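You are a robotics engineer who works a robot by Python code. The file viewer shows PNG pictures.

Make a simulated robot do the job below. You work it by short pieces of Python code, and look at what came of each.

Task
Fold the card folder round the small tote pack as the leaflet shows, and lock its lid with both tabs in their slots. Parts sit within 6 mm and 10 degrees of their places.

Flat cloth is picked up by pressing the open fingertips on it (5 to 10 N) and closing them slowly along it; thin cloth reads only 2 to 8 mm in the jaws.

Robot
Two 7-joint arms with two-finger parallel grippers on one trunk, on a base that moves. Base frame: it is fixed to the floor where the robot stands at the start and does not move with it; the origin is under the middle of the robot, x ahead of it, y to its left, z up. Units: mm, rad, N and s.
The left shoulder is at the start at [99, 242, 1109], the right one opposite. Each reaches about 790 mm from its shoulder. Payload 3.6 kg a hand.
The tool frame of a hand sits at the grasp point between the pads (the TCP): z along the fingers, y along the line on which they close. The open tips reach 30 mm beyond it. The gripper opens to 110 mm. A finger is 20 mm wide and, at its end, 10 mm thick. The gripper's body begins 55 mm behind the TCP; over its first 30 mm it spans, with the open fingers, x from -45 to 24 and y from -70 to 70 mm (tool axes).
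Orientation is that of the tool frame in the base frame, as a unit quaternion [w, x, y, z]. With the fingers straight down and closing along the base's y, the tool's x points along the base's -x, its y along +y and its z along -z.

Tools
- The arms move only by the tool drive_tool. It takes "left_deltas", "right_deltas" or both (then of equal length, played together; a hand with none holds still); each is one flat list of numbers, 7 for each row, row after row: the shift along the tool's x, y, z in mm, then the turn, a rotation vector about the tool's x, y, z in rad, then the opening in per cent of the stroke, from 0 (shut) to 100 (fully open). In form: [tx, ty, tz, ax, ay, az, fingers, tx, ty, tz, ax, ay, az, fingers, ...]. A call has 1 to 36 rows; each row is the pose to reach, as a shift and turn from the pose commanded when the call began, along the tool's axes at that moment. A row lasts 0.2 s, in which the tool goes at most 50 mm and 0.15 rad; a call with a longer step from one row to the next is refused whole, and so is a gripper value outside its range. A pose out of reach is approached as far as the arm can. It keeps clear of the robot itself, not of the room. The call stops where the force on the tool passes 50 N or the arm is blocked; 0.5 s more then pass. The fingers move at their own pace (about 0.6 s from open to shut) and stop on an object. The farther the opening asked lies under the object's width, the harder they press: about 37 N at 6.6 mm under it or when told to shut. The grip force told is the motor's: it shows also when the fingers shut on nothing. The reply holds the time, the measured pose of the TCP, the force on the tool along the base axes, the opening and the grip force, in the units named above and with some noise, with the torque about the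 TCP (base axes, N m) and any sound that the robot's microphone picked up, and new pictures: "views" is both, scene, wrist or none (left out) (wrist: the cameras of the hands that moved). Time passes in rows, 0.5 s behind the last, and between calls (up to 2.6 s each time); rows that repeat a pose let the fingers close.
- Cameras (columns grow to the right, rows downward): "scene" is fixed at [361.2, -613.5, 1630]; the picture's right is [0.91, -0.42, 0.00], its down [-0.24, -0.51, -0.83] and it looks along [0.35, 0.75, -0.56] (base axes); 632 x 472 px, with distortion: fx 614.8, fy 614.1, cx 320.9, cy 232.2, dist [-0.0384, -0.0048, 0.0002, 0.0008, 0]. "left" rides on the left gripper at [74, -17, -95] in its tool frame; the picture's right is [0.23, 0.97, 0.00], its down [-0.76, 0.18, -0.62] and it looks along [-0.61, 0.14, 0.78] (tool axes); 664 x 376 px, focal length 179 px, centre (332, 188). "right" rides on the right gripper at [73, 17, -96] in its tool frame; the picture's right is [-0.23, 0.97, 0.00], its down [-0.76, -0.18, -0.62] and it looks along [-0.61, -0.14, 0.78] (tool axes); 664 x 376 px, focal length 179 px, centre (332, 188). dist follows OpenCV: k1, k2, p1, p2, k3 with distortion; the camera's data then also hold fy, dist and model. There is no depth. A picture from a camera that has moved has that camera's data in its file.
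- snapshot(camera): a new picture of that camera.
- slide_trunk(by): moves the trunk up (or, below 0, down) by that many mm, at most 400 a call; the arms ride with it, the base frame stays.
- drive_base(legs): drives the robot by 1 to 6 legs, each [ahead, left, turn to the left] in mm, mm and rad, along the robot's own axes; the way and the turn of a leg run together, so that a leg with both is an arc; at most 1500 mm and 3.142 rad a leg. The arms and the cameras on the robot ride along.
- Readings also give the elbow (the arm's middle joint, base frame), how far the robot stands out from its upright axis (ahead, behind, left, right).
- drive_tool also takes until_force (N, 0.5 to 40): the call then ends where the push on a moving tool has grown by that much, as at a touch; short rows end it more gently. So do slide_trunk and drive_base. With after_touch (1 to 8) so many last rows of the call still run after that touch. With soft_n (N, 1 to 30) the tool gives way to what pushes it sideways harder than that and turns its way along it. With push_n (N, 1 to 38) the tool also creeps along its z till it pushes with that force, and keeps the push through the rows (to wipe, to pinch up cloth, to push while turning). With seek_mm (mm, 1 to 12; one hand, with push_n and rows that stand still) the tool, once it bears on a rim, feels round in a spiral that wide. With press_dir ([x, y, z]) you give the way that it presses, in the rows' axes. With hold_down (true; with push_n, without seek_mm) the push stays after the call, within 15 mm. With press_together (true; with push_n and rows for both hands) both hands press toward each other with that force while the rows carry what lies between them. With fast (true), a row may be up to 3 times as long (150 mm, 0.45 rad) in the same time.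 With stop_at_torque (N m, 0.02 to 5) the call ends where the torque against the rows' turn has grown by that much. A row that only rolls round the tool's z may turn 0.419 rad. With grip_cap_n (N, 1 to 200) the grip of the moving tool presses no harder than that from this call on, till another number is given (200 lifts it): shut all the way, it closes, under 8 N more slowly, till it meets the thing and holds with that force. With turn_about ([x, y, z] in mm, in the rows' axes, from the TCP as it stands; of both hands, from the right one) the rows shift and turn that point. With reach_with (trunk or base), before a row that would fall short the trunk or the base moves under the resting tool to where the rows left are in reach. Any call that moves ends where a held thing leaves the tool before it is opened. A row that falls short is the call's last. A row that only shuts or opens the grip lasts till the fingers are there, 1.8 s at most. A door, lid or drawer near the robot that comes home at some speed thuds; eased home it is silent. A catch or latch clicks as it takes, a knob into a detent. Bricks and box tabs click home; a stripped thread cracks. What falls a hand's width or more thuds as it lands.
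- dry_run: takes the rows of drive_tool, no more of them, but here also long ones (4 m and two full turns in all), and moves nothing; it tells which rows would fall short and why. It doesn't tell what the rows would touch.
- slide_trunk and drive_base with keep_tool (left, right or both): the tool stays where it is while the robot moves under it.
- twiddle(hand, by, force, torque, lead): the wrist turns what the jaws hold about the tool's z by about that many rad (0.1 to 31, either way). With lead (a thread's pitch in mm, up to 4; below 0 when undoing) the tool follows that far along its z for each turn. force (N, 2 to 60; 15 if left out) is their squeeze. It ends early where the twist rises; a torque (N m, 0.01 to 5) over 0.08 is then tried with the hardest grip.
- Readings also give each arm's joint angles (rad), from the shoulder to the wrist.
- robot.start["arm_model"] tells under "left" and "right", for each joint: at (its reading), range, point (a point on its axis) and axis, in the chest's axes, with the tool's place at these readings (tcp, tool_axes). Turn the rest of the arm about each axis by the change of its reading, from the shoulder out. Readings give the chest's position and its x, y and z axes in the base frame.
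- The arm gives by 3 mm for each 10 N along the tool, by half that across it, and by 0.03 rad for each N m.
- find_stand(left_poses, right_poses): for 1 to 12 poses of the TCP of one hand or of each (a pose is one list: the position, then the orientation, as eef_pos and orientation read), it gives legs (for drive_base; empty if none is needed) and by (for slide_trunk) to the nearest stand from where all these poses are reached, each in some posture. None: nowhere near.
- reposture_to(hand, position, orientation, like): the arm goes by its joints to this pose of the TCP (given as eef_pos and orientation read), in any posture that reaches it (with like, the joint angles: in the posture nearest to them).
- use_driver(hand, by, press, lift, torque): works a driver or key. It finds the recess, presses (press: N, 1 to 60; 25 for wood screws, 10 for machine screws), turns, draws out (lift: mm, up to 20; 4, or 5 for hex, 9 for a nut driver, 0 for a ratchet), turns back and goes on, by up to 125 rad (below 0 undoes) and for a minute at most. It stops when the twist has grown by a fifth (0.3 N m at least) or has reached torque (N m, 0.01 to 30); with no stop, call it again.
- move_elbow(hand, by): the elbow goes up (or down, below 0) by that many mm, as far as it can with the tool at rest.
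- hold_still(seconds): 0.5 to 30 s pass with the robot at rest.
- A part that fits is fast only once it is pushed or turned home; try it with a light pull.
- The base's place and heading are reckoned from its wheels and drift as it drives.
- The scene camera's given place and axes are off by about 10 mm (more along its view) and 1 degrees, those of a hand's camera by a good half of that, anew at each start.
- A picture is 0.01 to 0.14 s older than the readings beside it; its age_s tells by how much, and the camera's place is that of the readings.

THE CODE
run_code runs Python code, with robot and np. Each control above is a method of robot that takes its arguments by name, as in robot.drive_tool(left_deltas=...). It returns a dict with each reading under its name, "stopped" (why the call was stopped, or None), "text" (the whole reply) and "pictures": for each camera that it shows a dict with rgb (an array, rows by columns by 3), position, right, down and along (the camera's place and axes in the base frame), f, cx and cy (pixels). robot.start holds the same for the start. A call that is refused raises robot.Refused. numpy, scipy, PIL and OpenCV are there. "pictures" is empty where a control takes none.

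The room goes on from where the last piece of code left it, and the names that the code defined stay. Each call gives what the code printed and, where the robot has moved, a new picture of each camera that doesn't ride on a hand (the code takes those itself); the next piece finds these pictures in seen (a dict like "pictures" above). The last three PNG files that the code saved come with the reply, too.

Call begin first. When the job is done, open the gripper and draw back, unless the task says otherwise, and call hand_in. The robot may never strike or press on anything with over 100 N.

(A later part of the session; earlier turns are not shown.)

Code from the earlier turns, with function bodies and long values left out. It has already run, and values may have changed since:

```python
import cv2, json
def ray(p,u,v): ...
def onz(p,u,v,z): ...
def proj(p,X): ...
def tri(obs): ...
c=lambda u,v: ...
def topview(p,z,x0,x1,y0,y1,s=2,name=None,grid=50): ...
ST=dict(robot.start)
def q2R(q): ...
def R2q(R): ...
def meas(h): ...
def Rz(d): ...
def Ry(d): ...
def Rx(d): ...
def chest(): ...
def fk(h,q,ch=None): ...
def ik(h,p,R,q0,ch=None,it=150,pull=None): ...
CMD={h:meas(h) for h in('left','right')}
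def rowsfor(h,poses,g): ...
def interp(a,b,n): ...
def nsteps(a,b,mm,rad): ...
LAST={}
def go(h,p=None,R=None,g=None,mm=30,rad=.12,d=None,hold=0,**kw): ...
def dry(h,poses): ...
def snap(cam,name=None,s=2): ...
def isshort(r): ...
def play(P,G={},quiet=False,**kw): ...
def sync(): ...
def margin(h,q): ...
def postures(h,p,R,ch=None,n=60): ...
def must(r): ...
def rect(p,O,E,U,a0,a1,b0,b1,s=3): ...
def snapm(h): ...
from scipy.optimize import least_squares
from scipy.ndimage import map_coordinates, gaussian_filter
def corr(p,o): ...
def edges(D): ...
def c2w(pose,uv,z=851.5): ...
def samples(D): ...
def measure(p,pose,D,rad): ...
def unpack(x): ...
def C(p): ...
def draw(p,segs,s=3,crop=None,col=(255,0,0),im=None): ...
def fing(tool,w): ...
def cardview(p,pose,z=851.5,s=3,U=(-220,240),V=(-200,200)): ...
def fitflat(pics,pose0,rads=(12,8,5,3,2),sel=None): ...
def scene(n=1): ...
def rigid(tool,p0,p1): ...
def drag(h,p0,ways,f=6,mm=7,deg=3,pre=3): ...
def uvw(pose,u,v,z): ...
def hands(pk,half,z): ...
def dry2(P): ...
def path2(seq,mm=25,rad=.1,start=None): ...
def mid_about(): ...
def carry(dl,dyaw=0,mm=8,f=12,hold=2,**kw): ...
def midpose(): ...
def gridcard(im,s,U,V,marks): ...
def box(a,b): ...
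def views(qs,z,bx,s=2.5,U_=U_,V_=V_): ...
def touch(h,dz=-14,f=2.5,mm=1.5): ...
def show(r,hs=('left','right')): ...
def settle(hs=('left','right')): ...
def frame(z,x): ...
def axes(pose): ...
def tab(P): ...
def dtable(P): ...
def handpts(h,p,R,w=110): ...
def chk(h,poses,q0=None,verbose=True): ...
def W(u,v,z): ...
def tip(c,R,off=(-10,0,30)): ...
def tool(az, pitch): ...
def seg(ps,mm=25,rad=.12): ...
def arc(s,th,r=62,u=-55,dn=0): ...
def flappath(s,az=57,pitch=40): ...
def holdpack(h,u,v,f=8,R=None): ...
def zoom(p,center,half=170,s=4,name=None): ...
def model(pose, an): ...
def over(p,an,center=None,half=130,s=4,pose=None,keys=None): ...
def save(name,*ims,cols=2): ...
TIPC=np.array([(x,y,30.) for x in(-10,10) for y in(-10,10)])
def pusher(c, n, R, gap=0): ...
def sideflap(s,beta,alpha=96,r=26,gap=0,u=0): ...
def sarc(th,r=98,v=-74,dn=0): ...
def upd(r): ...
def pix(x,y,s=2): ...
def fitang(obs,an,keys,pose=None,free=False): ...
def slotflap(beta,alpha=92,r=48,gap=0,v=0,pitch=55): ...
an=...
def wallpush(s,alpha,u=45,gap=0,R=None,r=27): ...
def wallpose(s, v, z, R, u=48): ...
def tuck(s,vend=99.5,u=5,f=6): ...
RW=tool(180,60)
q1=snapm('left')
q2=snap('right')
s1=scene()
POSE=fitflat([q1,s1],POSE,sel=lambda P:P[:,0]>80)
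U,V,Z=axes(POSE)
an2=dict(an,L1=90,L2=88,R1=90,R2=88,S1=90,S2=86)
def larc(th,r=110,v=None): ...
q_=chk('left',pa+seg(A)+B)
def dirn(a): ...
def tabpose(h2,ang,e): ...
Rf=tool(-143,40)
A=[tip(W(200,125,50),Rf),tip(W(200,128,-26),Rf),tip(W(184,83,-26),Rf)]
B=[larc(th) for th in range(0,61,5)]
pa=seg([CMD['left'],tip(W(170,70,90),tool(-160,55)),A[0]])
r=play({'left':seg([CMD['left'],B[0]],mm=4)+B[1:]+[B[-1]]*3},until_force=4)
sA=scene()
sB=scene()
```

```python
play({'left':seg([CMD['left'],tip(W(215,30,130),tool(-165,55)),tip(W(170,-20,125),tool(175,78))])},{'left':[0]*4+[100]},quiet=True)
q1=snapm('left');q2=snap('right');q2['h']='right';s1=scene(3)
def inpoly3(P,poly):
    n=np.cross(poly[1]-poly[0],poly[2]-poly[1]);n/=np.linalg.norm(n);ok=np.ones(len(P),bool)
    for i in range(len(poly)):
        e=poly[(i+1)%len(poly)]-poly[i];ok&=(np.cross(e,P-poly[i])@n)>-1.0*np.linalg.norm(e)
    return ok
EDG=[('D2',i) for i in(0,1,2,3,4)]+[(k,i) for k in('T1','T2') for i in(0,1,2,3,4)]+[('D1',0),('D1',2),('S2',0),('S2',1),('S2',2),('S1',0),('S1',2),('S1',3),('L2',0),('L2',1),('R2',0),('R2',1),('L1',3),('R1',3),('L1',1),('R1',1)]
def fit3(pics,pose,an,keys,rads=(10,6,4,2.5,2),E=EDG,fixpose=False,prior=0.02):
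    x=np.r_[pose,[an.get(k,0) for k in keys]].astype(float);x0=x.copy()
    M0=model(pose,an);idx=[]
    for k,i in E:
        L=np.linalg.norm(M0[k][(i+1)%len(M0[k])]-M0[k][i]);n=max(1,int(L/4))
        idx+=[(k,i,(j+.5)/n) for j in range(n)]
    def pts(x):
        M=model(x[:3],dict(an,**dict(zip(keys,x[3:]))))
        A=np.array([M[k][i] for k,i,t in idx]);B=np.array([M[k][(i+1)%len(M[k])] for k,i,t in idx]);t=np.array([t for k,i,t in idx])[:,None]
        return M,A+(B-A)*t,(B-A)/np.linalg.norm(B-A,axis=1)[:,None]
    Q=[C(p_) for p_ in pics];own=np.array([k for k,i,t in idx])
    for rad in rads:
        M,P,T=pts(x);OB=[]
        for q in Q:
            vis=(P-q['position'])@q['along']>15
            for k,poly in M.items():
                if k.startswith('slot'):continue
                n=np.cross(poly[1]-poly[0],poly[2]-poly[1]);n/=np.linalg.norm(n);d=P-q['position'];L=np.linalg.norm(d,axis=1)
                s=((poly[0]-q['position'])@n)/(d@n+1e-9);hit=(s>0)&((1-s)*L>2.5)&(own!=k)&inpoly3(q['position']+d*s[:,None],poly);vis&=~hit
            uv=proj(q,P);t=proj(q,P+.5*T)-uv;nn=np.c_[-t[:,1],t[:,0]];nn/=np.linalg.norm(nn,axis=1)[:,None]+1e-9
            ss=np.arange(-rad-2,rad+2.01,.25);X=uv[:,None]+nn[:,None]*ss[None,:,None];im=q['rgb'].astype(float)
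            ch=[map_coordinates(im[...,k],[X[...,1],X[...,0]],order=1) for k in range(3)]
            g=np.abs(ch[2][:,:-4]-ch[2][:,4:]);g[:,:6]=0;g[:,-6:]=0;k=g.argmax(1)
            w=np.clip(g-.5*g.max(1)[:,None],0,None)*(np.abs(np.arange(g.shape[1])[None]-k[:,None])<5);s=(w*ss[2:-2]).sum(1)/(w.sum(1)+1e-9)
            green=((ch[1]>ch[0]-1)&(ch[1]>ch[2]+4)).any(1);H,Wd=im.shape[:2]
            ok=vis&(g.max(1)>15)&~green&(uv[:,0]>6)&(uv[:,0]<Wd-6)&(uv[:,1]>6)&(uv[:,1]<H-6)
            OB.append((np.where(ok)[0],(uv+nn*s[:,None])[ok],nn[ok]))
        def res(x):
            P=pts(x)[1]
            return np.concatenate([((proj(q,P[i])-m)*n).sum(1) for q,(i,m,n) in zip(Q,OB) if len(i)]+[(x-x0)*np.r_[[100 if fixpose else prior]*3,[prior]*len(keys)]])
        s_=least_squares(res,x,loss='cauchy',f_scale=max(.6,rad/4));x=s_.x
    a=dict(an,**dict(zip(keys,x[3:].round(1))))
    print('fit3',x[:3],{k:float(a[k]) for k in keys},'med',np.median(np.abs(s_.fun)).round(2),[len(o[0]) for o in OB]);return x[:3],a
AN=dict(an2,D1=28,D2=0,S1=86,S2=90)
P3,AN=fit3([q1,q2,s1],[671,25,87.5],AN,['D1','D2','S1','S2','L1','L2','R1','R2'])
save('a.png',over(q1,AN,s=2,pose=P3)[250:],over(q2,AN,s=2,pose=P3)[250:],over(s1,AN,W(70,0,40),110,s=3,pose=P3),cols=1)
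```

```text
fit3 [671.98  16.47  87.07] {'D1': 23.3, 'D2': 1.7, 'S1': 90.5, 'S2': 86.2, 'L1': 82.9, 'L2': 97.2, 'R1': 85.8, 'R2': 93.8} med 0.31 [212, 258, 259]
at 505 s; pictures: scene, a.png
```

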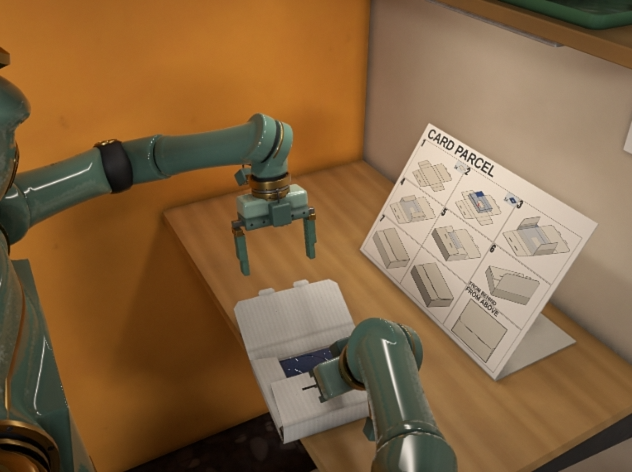

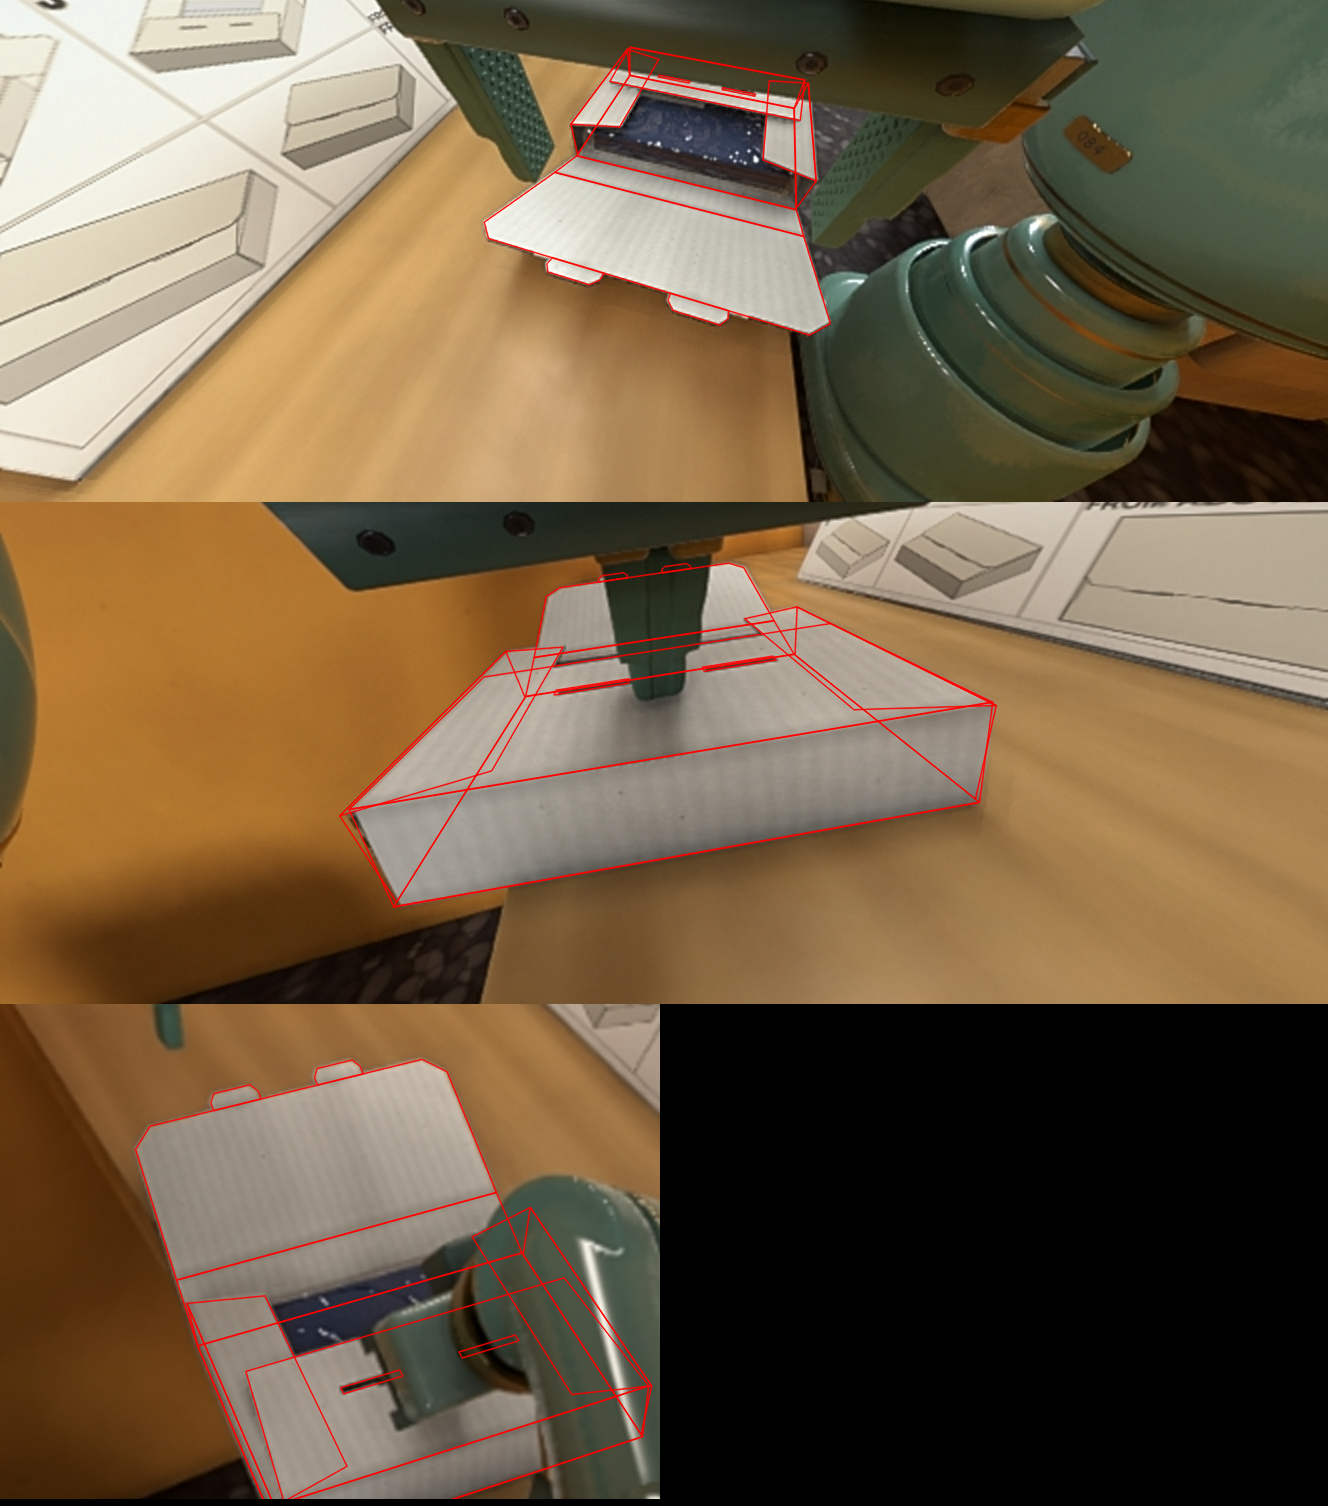

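```python
POSE=P3;U,V,Z=axes(POSE)
def tabinfo(k):
    M=model(POSE,AN);return (M[k][0]+M[k][5])/2,AN['D1']+AN['D2']+AN.get(k,0)
h2,ang=tabinfo('T1')
pre=tabpose(h2,ang,22)
pa=seg([CMD['left'],(pre[0]+60*Z+20*U,frame(-dirn(50),V)),pre]);chk('left',pa);dry('left',pa)
play({'left':pa},{'left':22},quiet=True);settle(['left']);go('left',*pre,quiet=True,hold=1)
q1=snapm('left');s1=scene(3);print(meas('left')[0]-pre[0],ST['left_elbow'])
ED=[('D2',i) for i in(0,1,2,3,4)]+[(k,i) for k in('T1','T2') for i in(0,1,2,3,4)]
def tipzoom(p,an,w,s=8,box=(285,105,385,195),keys=('D2','T1','T2')):
    q=C(p);M=model(POSE,an);S=[(v[i],v[(i+1)%len(v)]) for k,v in M.items() if k in keys for i in range(len(v))]
    im=draw(q,S,s);im=draw(q,fing(p['tool'],w),s,col=(0,255,255),im=im);raw=cv2.resize(q['rgb'],None,fx=s,fy=s,interpolation=cv2.INTER_CUBIC)
    return [i[box[1]*s:box[3]*s,box[0]*s:box[2]*s][::-1,::-1] for i in(raw,im)]
save('a.png',*tipzoom(q1,AN,24,6,(280,60,390,200)))
save('b.png',over(s1,AN,h2,60,s=6))
```

```text
left err 0.3 margin 0.03 clear arm/hand/wall [ 76.  39. 118.] q [ 1.03  0.9  -0.94  1.24  2.83 -1.73  0.49] elbow [ 374.  453. 1047.]
every row is in reach
[-0.66 -0.15 -0.01] [372.7, 453.4, 1046.1]
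at 510 s; pictures: scene, a.png, b.png
```

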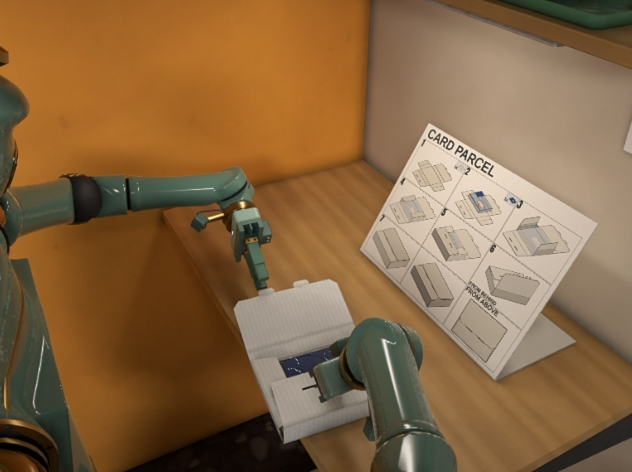

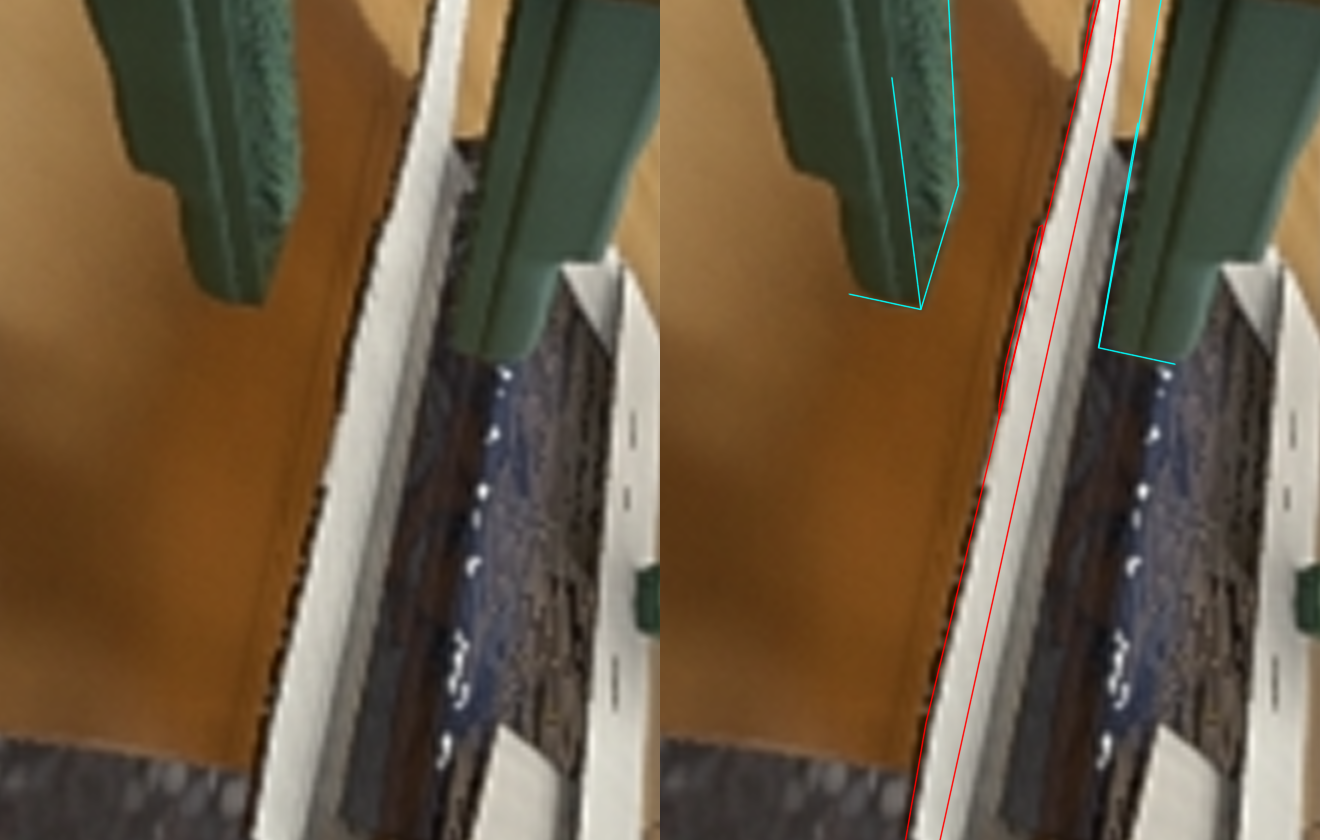

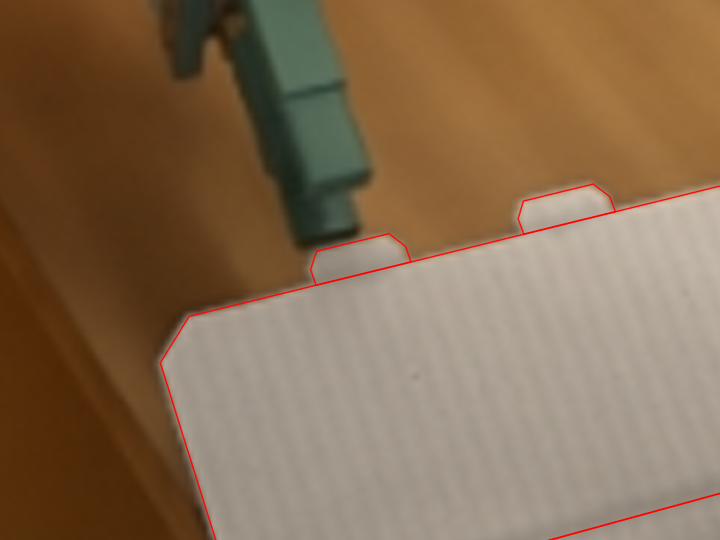

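```python
E_=5.5
def bendpath(k,total=115,drop=12,e=E_,step=4):
    h2,ang=tabinfo(k);h0=h2-((h2-W(73.8,0,1))@U)*U-(h2[2]-851)*Z;rr=np.linalg.norm(h2-h0);b0=np.degrees(np.arctan2((h2-h0)@Z,(h2-h0)@U))
    out=[]
    for t in np.linspace(0,1,int(total/step)+1):
        out.append(tabpose(h0+rr*dirn(b0-drop*t),ang+(total-drop)*t,e))
    return out
BP=bendpath('T1');chk('left',BP);dry('left',BP)
play({'left':seg([CMD['left'],BP[0]],mm=3)+[BP[0]]*2},until_force=3,quiet=True)
play({'left':[BP[0]]*7},{'left':0},grip_cap_n=7)
r=play({'left':BP[1:16]+[BP[15]]*3},until_force=8)
q1=snapm('left');s1=scene(2)
save('a.png',tipzoom(q1,AN,2,6,(270,50,400,200),keys=())[0],zoom(s1,h2,70,5))
```

```text
left err 0.0 margin 0.07 clear arm/hand/wall [ 69.  32. 135.] q [ 1.68  0.39 -1.87  1.61  2.1  -2.35  2.  ] elbow [ 508.  326. 1150.]
every row is in reach
t515.0 stop=
 left p=[650.1, 248.8, 923.6] F=[-0.05, -0.41, -0.08] w=1.2 g=22.0
t518.8 stop=
 left p=[650.5, 227.2, 927.7] F=[-0.46, 1.03, 0.72] w=1.2 g=22.6
at 519 s; pictures: scene, a.png
```

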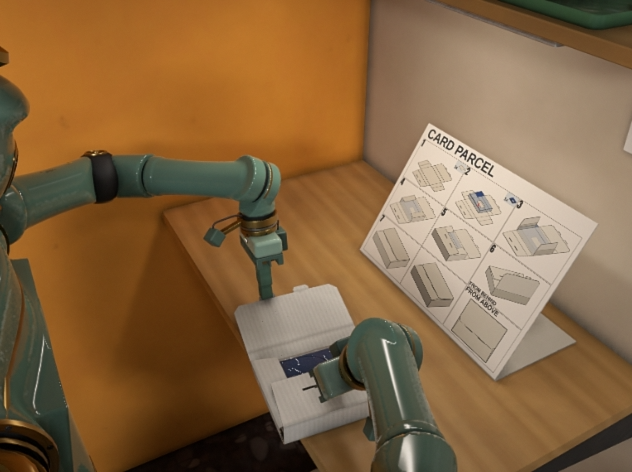

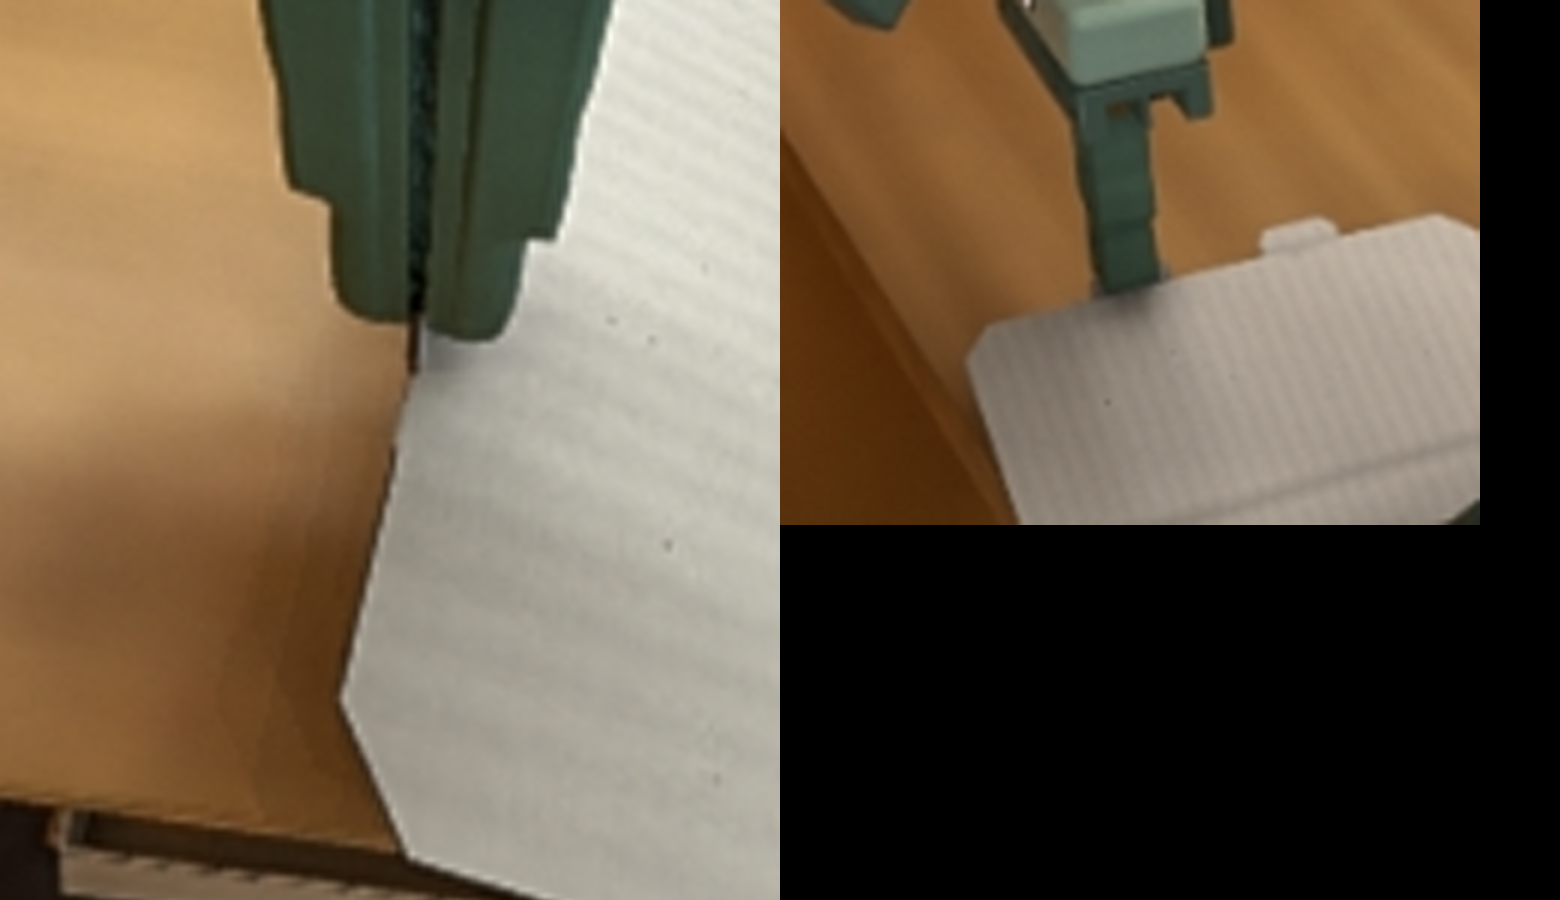

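```python
print(meas('left')[0],CMD['left'][0],BP[15][0])
r=play({'left':BP[16:]+[BP[-1]]*4},until_force=8)
q1=snapm('left');s1=scene(2)
save('a.png',tipzoom(q1,AN,2,5,(270,50,400,200),keys=())[0],zoom(s1,h2,65,5))
```

```text
[650.6 227.2 927.7] [649.84 227.59 928.34] [649.84 227.59 928.34]
t522.9 stop=
 left p=[648.5, 203.5, 907.8] F=[0.36, -0.92, 0.26] w=1.2 g=22.8
at 523 s; pictures: scene, a.png
```

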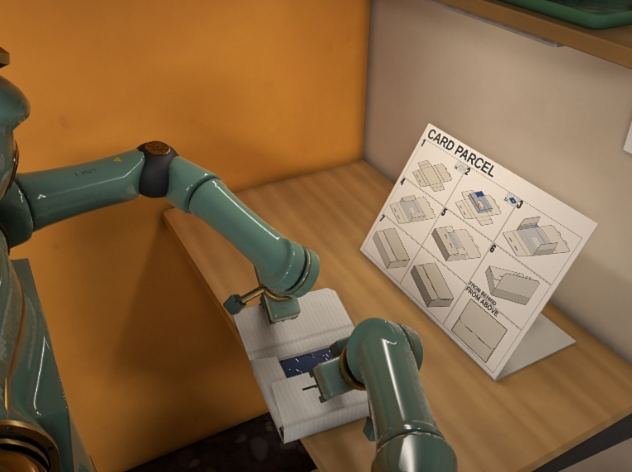

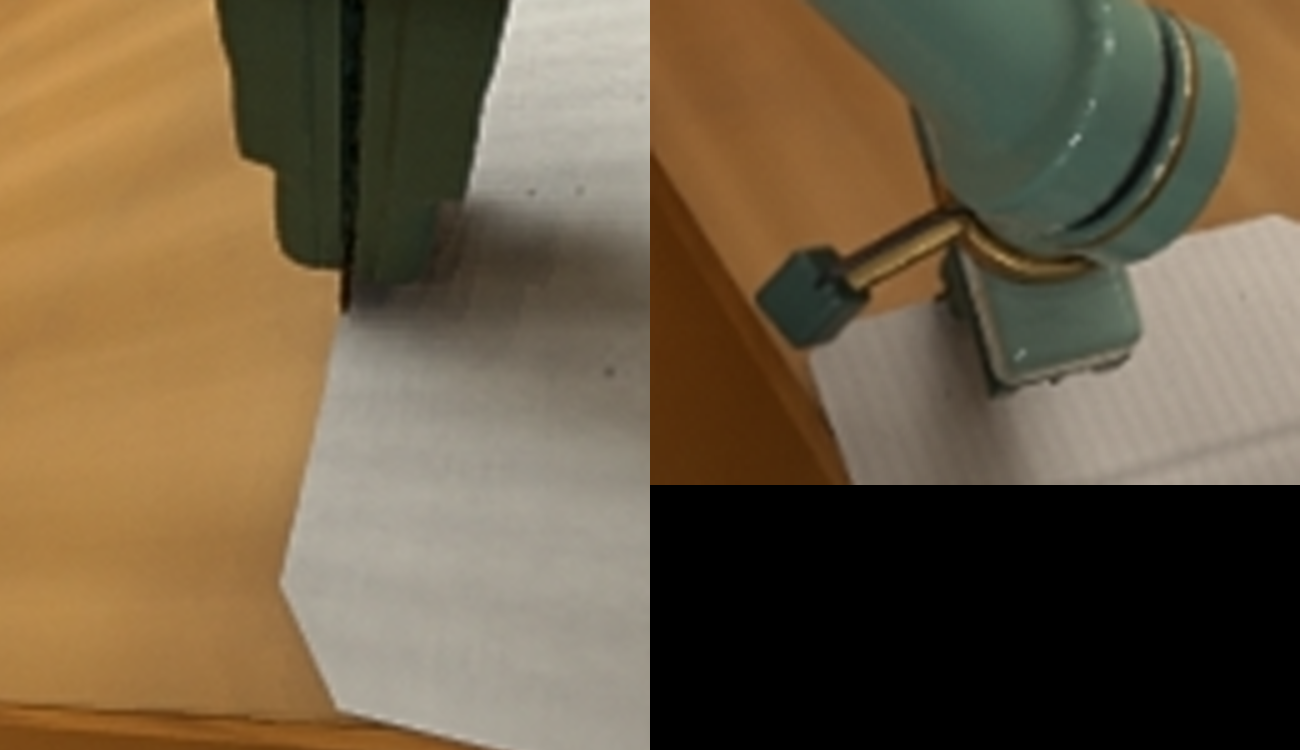

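```python
def release(k):
    h2,ang=tabinfo(k);rel=tabpose(h2-2*dirn(ang+90),ang+90,E_)
    play({'left':interp(CMD['left'],rel,7)+[rel]},quiet=True)
    play({'left':[rel]*4},{'left':25},quiet=True)
    go('left',d=35*dirn(ang+90),mm=8,quiet=True)
release('T1')
def sideview(k_u=165,v=60,z=60):
    # camera near the hinge line, looking along it
    R=frame(-V*np.cos(np.radians(55))-Z*np.sin(np.radians(55)),V)
    return (W(k_u,v,z),R)
go('left',W(190,20,130),frame(-Z,V),g=60,quiet=True)
sv=(W(195,25,112),frame(-V*np.cos(np.radians(62))-Z*np.sin(np.radians(62)),V))
go('left',*sv,g=100,quiet=True)
q1=snapm('left');s1=scene(3);q2=snap('right');q2['h']='right'
AN['T1']=88
P3,AN=fit3([q1,q2,s1],POSE,AN,['D1','D2','T1','T2','S1','S2','L1','L2','R1','R2'],rads=(5,4,2.5,2))
POSE=P3;U,V,Z=axes(POSE)
c0=tabinfo('T1')[0]
save('a.png',zoom(q1,c0-15*V,55,6),over(q1,AN,c0-15*V,55,s=6),zoom(s1,c0-30*V,55,6),over(s1,AN,c0-30*V,55,s=6))
```

```text
fit3 [672.26  15.3   87.16] {'D1': 18.2, 'D2': 6.9, 'T1': 92.6, 'T2': 2.6, 'S1': 90.7, 'S2': 85.5, 'L1': 82.7, 'L2': 97.6, 'R1': 85.0, 'R2': 93.0} med 0.34 [135, 254, 256]
at 531 s; pictures: scene, a.png
```

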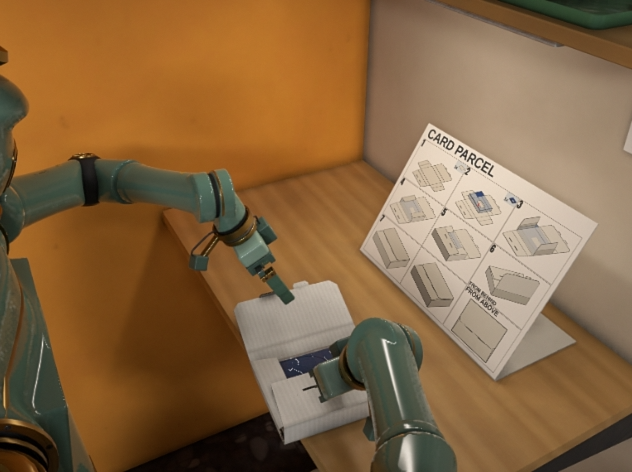

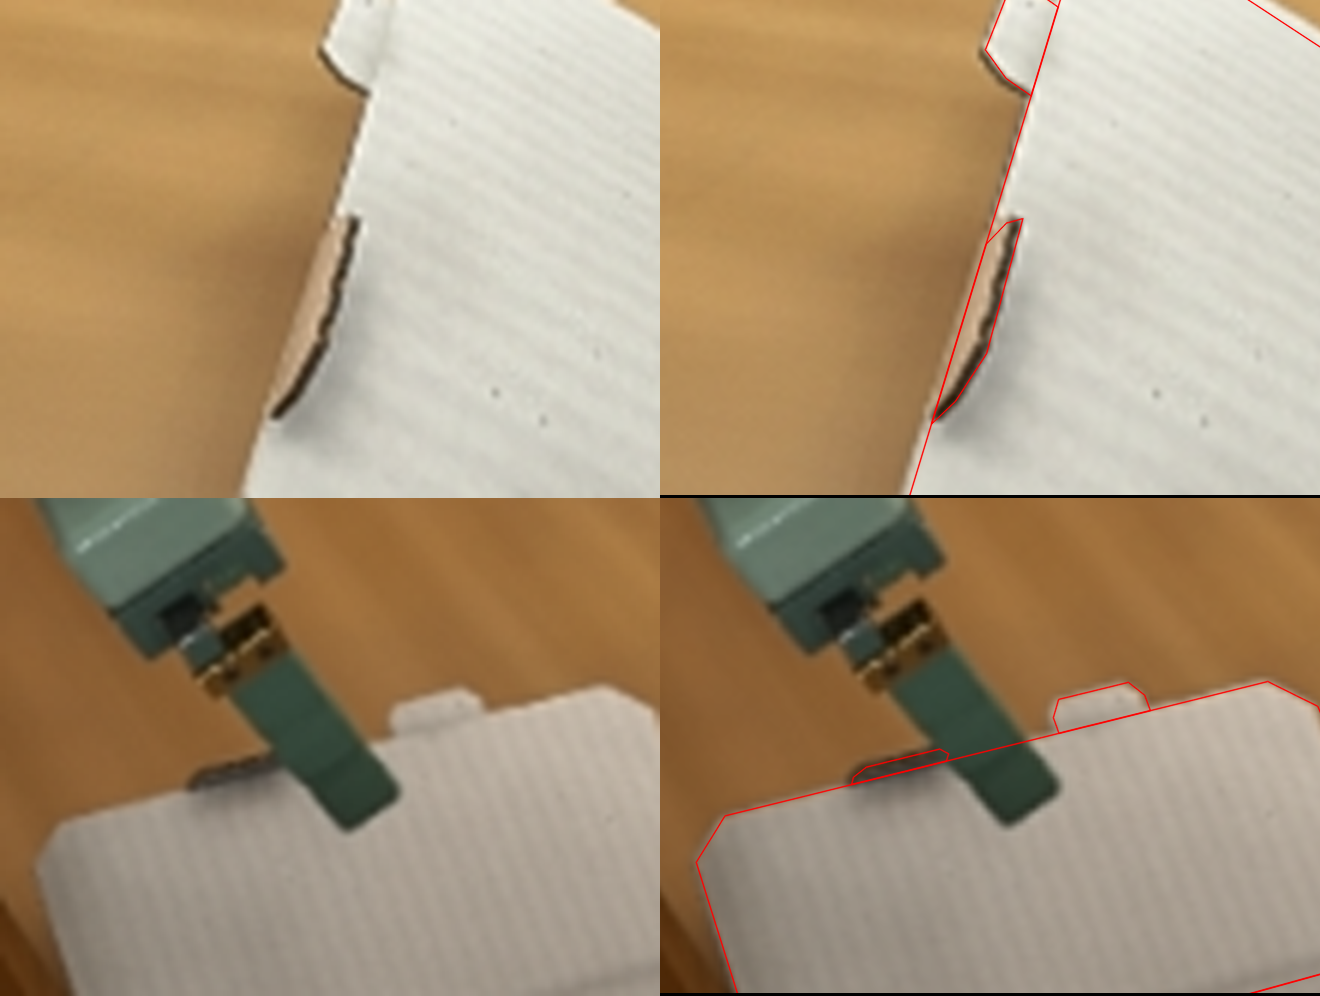

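```python
AN['T2']=0
h2,ang=tabinfo('T2');pre=tabpose(h2,ang,22)
pa=seg([CMD['left'],(W(225,-10,150),frame(-dirn(70),V)),(pre[0]+40*Z+20*U,frame(-dirn(42),V)),pre]);BP=bendpath('T2',total=115,drop=11)
chk('left',pa+BP);dry('left',pa)
play({'left':pa},{'left':22},quiet=True);settle(['left']);go('left',*pre,quiet=True,hold=1)
q1=snapm('left');s1=scene(2);print(meas('left')[0]-pre[0]);dry('left',BP)
save('a.png',tipzoom(q1,AN,24,4,(280,60,390,200))[1],over(s1,AN,h2,60,s=6))
```

```text
left err 0.3 margin 0.09 clear arm/hand/wall [ 66.  29. 147.] q [ 1.58  0.25 -1.73  1.23  1.96 -2.38  1.76] elbow [ 516.  284. 1123.]
every row is in reach
[-0.72 -0.46 -0.17]
every row is in reach
at 536 s; pictures: scene, a.png
```

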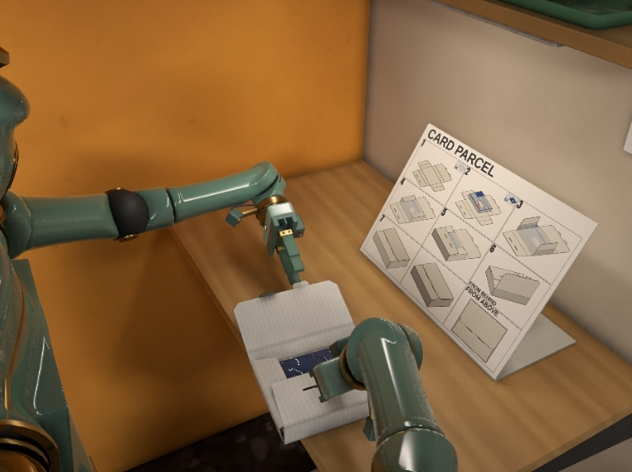

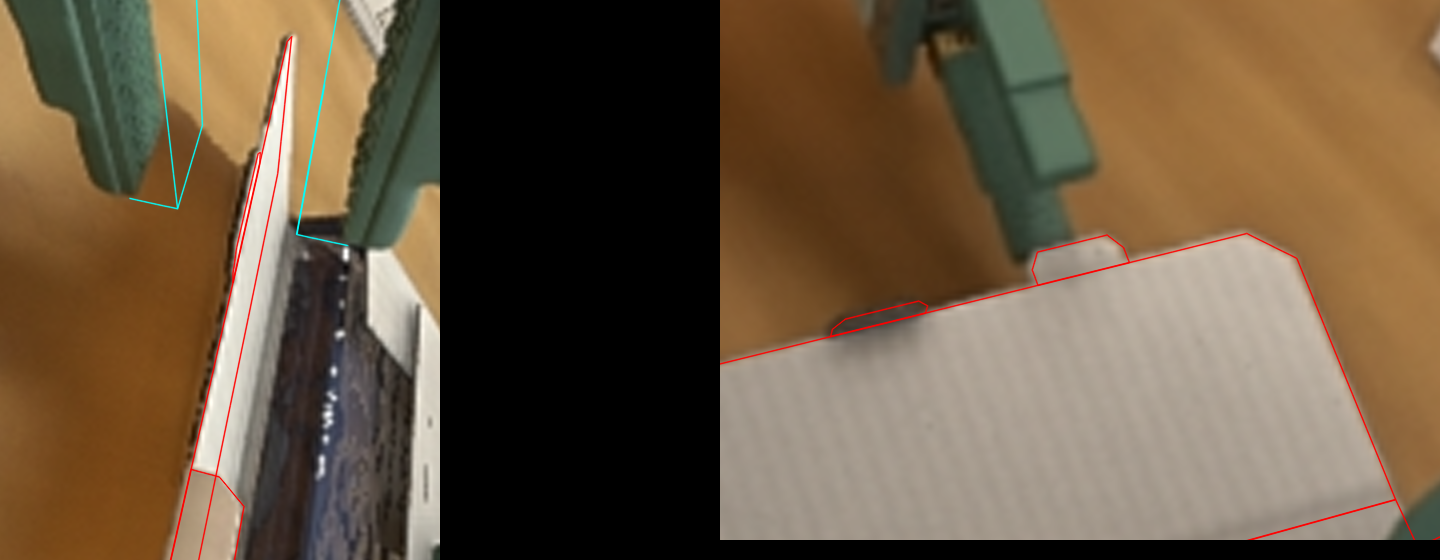

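```python
play({'left':[pre]*4},{'left':22},grip_cap_n=15)
play({'left':seg([CMD['left'],BP[0]],mm=3)+[BP[0]]*2},until_force=3,quiet=True)
r=play({'left':[BP[0]]*8},{'left':0},grip_cap_n=15)
assert 0.5<r['left_grip_width']<3
r=play({'left':BP[1:]+[BP[-1]]*4},until_force=8)
q0=snapm('left')
release('T2')
go('left',W(190,-20,130),frame(-Z,V),g=60,quiet=True)
sv=(W(195,5,112),frame(-V*np.cos(np.radians(62))-Z*np.sin(np.radians(62)),V))
go('left',*sv,g=100,quiet=True)
q1=snapm('left');s1=scene(3);q2=snap('right');q2['h']='right'
AN['T2']=88
P3,AN=fit3([q1,q2,s1],POSE,AN,['D1','D2','T1','T2','S1','S2','L1','L2','R1','R2'],rads=(5,4,2.5,2))
POSE=P3;U,V,Z=axes(POSE)
c0=tabinfo('T1')[0]
save('a.png',zoom(q1,c0-20*V,70,4.5),over(q1,AN,c0-20*V,70,s=4.5),tipzoom(q0,AN,2,4,(270,70,400,190),keys=())[0],over(s1,AN,c0-30*V,55,s=5.5))
```

```text
t537.6 stop=
 left p=[716.8, 259.8, 926.5] F=[0.33, 0.04, -0.07] w=24.2 g=0.1
t542.5 stop=
 left p=[716.0, 244.5, 919.6] F=[0.3, 0.16, 0.25] w=0.9 g=36.8
t549.0 stop=
 left p=[712.5, 198.9, 906.5] F=[1.58, -0.34, 1.33] w=0.9 g=37.2
fit3 [671.91  13.49  87.13] {'D1': 17.9, 'D2': 6.6, 'T1': 119.4, 'T2': 114.1, 'S1': 91.6, 'S2': 85.5, 'L1': 82.0, 'L2': 97.9, 'R1': 84.7, 'R2': 94.5} med 0.3 [132, 270, 256]
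at 557 s; pictures: scene, a.png
```

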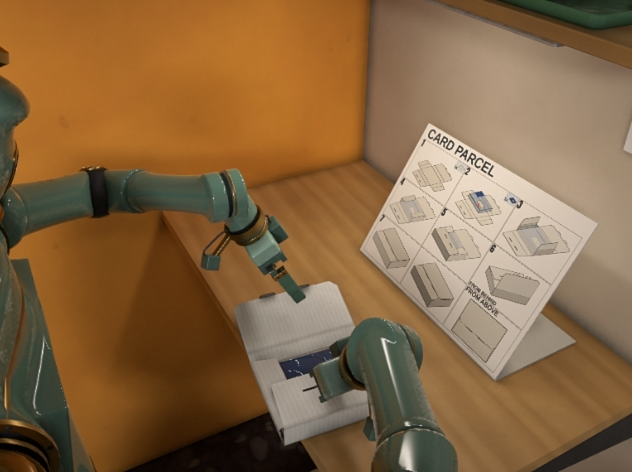

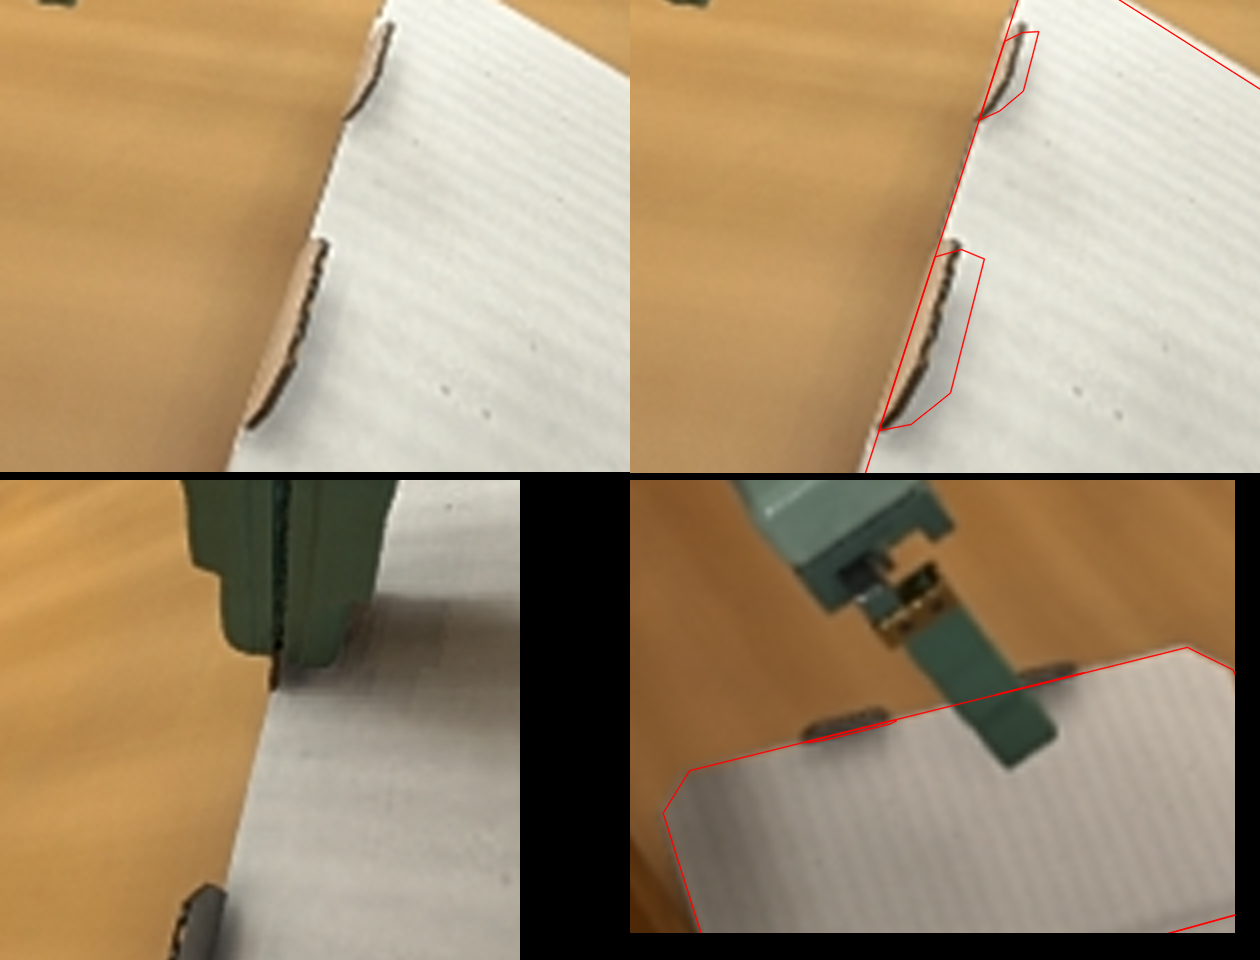

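```python
AN.update(T1=89,T2=89)
save('b.png',over(q1,AN,c0-20*V,70,s=4.5))
def tocard(P): 
    d=np.atleast_2d(P)-W(0,0,0);return np.c_[d@U,d@V,d[:,2]]
p_,R_=meas('right');print('right tip corners',tocard(p_+TIPC@R_.T))
RL=tool(180,58)
hold=pusher(W(-1,32,44.5),-Z,RL)
pa=seg([CMD['left'],(W(130,20,160),tool(-140,65)),(hold[0]+60*Z+30*U,RL),(hold[0]+14*Z,RL)]);chk('left',pa);dry('left',pa)
play({'left':pa},{'left':0},grip_cap_n=200,quiet=True);settle(['left'])
play({'left':seg([CMD['left'],(hold[0]-1.5*Z,RL)],mm=1.5)+[(hold[0]-1.5*Z,RL)]*3},until_force=4);show(LAST['r'],['right'])
p_,R_=meas('left');print('left tip corners',tocard(p_+TIPC@R_.T))
```

```text
right tip corners [[-18.92  -3.59  53.69]
 [-21.02  16.3   53.73]
 [-35.14  -5.29  42.13]
 [-37.25  14.6   42.16]]
left err 0.0 margin 0.51 clear arm/hand/wall [133. 103. 163.] q [ 1.1   0.41 -0.92  1.68  1.92 -1.81 -0.09] elbow [ 457.  331. 1012.]
every row is in reach
t564.5 stop=
 left p=[640.8, 30.9, 923.3] F=[-0.65, 0.26, 0.37] w=0.1 g=29.0
t564.5 stop=
 right p=[667.4, -31.1, 922.1] F=[-0.07, 0.0, 0.16] w=0.1 g=28.3
left tip corners [[-8.51 41.89 53.08]
 [-8.54 21.89 53.17]
 [ 8.47 41.81 42.5 ]
 [ 8.44 21.81 42.59]]
at 565 s; pictures: scene, b.png
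```

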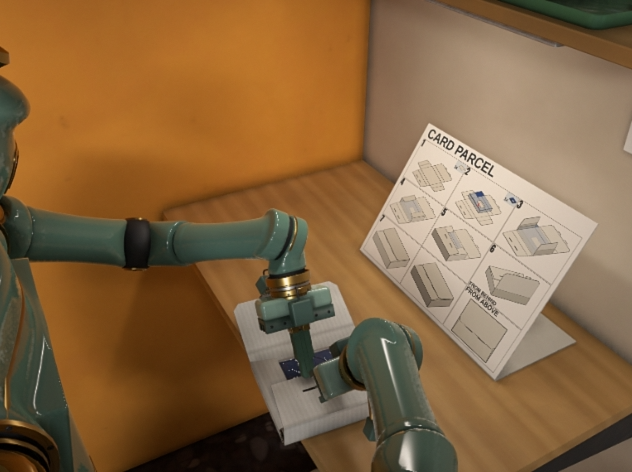

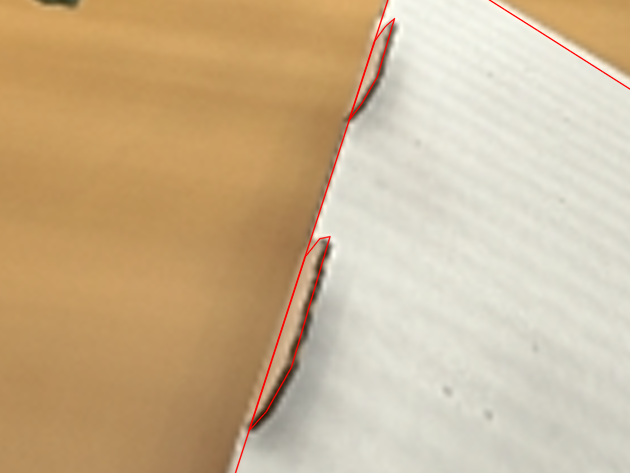

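```python
hold=pusher(W(-9,34,42),-Z,RL)
a=CMD['left'];play({'left':seg([a,(a[0]+6*Z,RL),(hold[0]+6*Z,RL),hold],mm=2)+[hold]*3},until_force=5);show(LAST['r'],['right'])
go('right',d=8*Z-10*U,mm=4,quiet=True)
go('right',d=22*Z-15*U,mm=8,quiet=True,hold=3);show(LAST['r'],['left'])
RRh=tool(0,66)
q2=snapm('right');s1=scene(2);q1=snap('left');q1['h']='left'
EB=[e for e in EDG if e[0] not in('T1','T2')]
P3,AN=fit3([q1,q2,s1],POSE,AN,['D1','D2','S1','S2','L1','L2','R1','R2'],rads=(5,4,2.5,2),E=EB)
POSE=P3;U,V,Z=axes(POSE)
save('a.png',over(q1,AN,s=2)[250:],over(q2,AN,s=2)[250:],cols=1)
```

```text
t567.5 stop=
 left p=[639.1, 23.1, 922.1] F=[-0.08, 0.66, 0.93] w=0.1 g=29.0
t567.5 stop=
 right p=[667.5, -31.0, 922.0] F=[-0.14, -0.46, -0.14] w=0.1 g=28.7
t570.2 stop=
 left p=[639.0, 22.8, 922.2] F=[0.2, 0.14, 0.67] w=0.1 g=28.7
fit3 [671.02  12.88  87.27] {'D1': 22.7, 'D2': 0.0, 'S1': 91.3, 'S2': 87.8, 'L1': 82.5, 'L2': 97.0, 'R1': 85.4, 'R2': 94.2} med 0.31 [193, 250, 242]
at 571 s; pictures: scene, a.png
```

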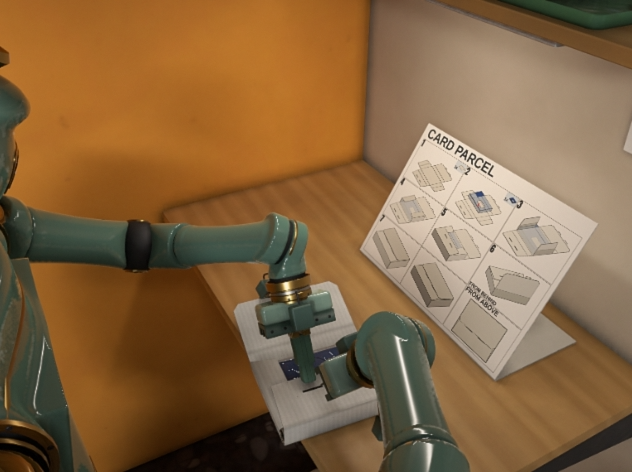

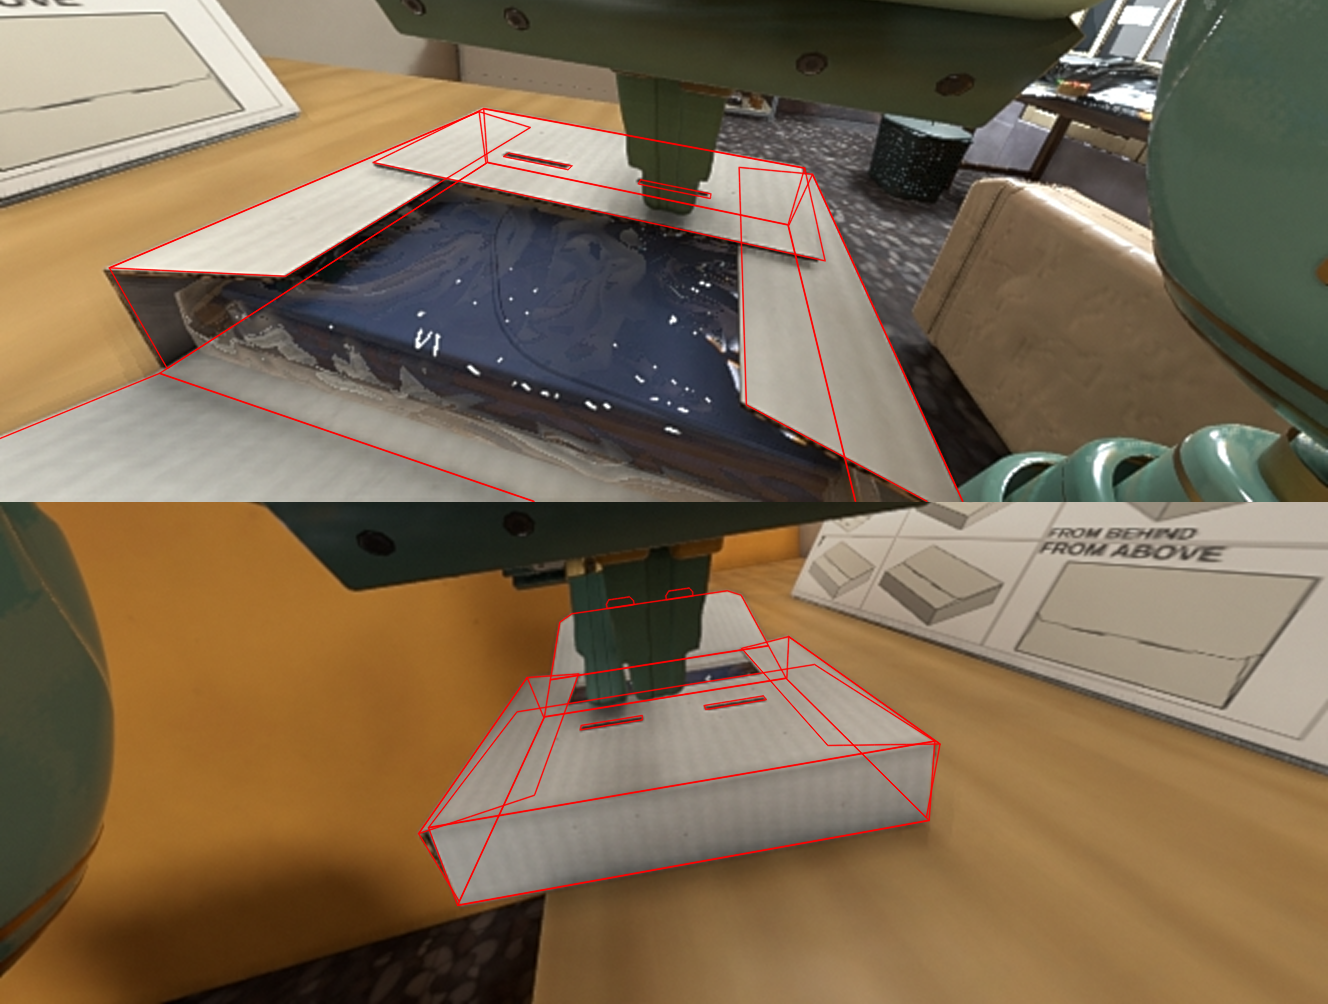

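```python
RRh=tool(0,66)
rh=pusher(W(-41,0,40.3),-Z,RRh)
pa=seg([CMD['right'],(rh[0]+22*Z-6*U,RRh)]);chk('right',pa+[rh]);dry('right',pa+[rh])
play({'right':pa+[pa[-1]]*3},{'right':100},quiet=True,grip_cap_n=200);settle(['right'])
play({'right':seg([CMD['right'],(rh[0]+5*Z,RRh)],mm=4)+seg([(rh[0]+5*Z,RRh),rh],mm=1)+[rh]*3},until_force=5);show(LAST['r'],['left'])
go('left',d=6*Z+3*U,mm=2,quiet=True);go('left',d=70*Z+40*U,mm=15,quiet=True)
r=upd(robot.hold_still(seconds=1));show(r,['right'])
q2=snap('right');q2['h']='right';s1=scene(2);q1=snap('left');q1['h']='left'
P3,AN=fit3([q1,q2,s1],POSE,AN,['D1','D2','S1','S2','L1','L2','R1','R2'],rads=(5,4,2.5,2),E=EB)
POSE=P3;U,V,Z=axes(POSE)
p_,R_=meas('right');print('right tip corners',tocard(p_+np.array([(x,y,30.) for x in(-10,10) for y in(-60,60)])@R_.T))
save('a.png',over(q1,AN,s=2)[250:],over(q2,AN,s=2)[250:],cols=1)
```

```text
right err 0.0 margin 0.65 clear arm/hand/wall [122. 102. 685.] q [ 1.8   0.47 -1.92  1.66  2.03 -1.   -0.1 ] elbow [ 548. -367. 1184.]
every row is in reach
t575.1 stop=
 right p=[667.7, -40.9, 922.2] F=[0.21, 0.31, 0.73] w=109.9 g=0.1
t575.1 stop=
 left p=[639.0, 22.9, 922.1] F=[-0.27, -0.28, 0.9] w=0.1 g=28.6
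t578.9 stop=
 right p=[667.6, -42.4, 923.4] F=[0.2, 0.2, 2.72] w=109.9 g=0.2
fit3 [671.52  13.3   87.31] {'D1': 22.4, 'D2': 0.2, 'S1': 90.2, 'S2': 86.5, 'L1': 80.4, 'L2': 97.9, 'R1': 85.7, 'R2': 94.4} med 0.28 [215, 193, 219]
right tip corners [[-34.48 -58.75  50.2 ]
 [-34.36  61.25  50.04]
 [-52.73 -58.75  42.01]
 [-52.61  61.25  41.86]]
at 579 s; pictures: scene, a.png
```

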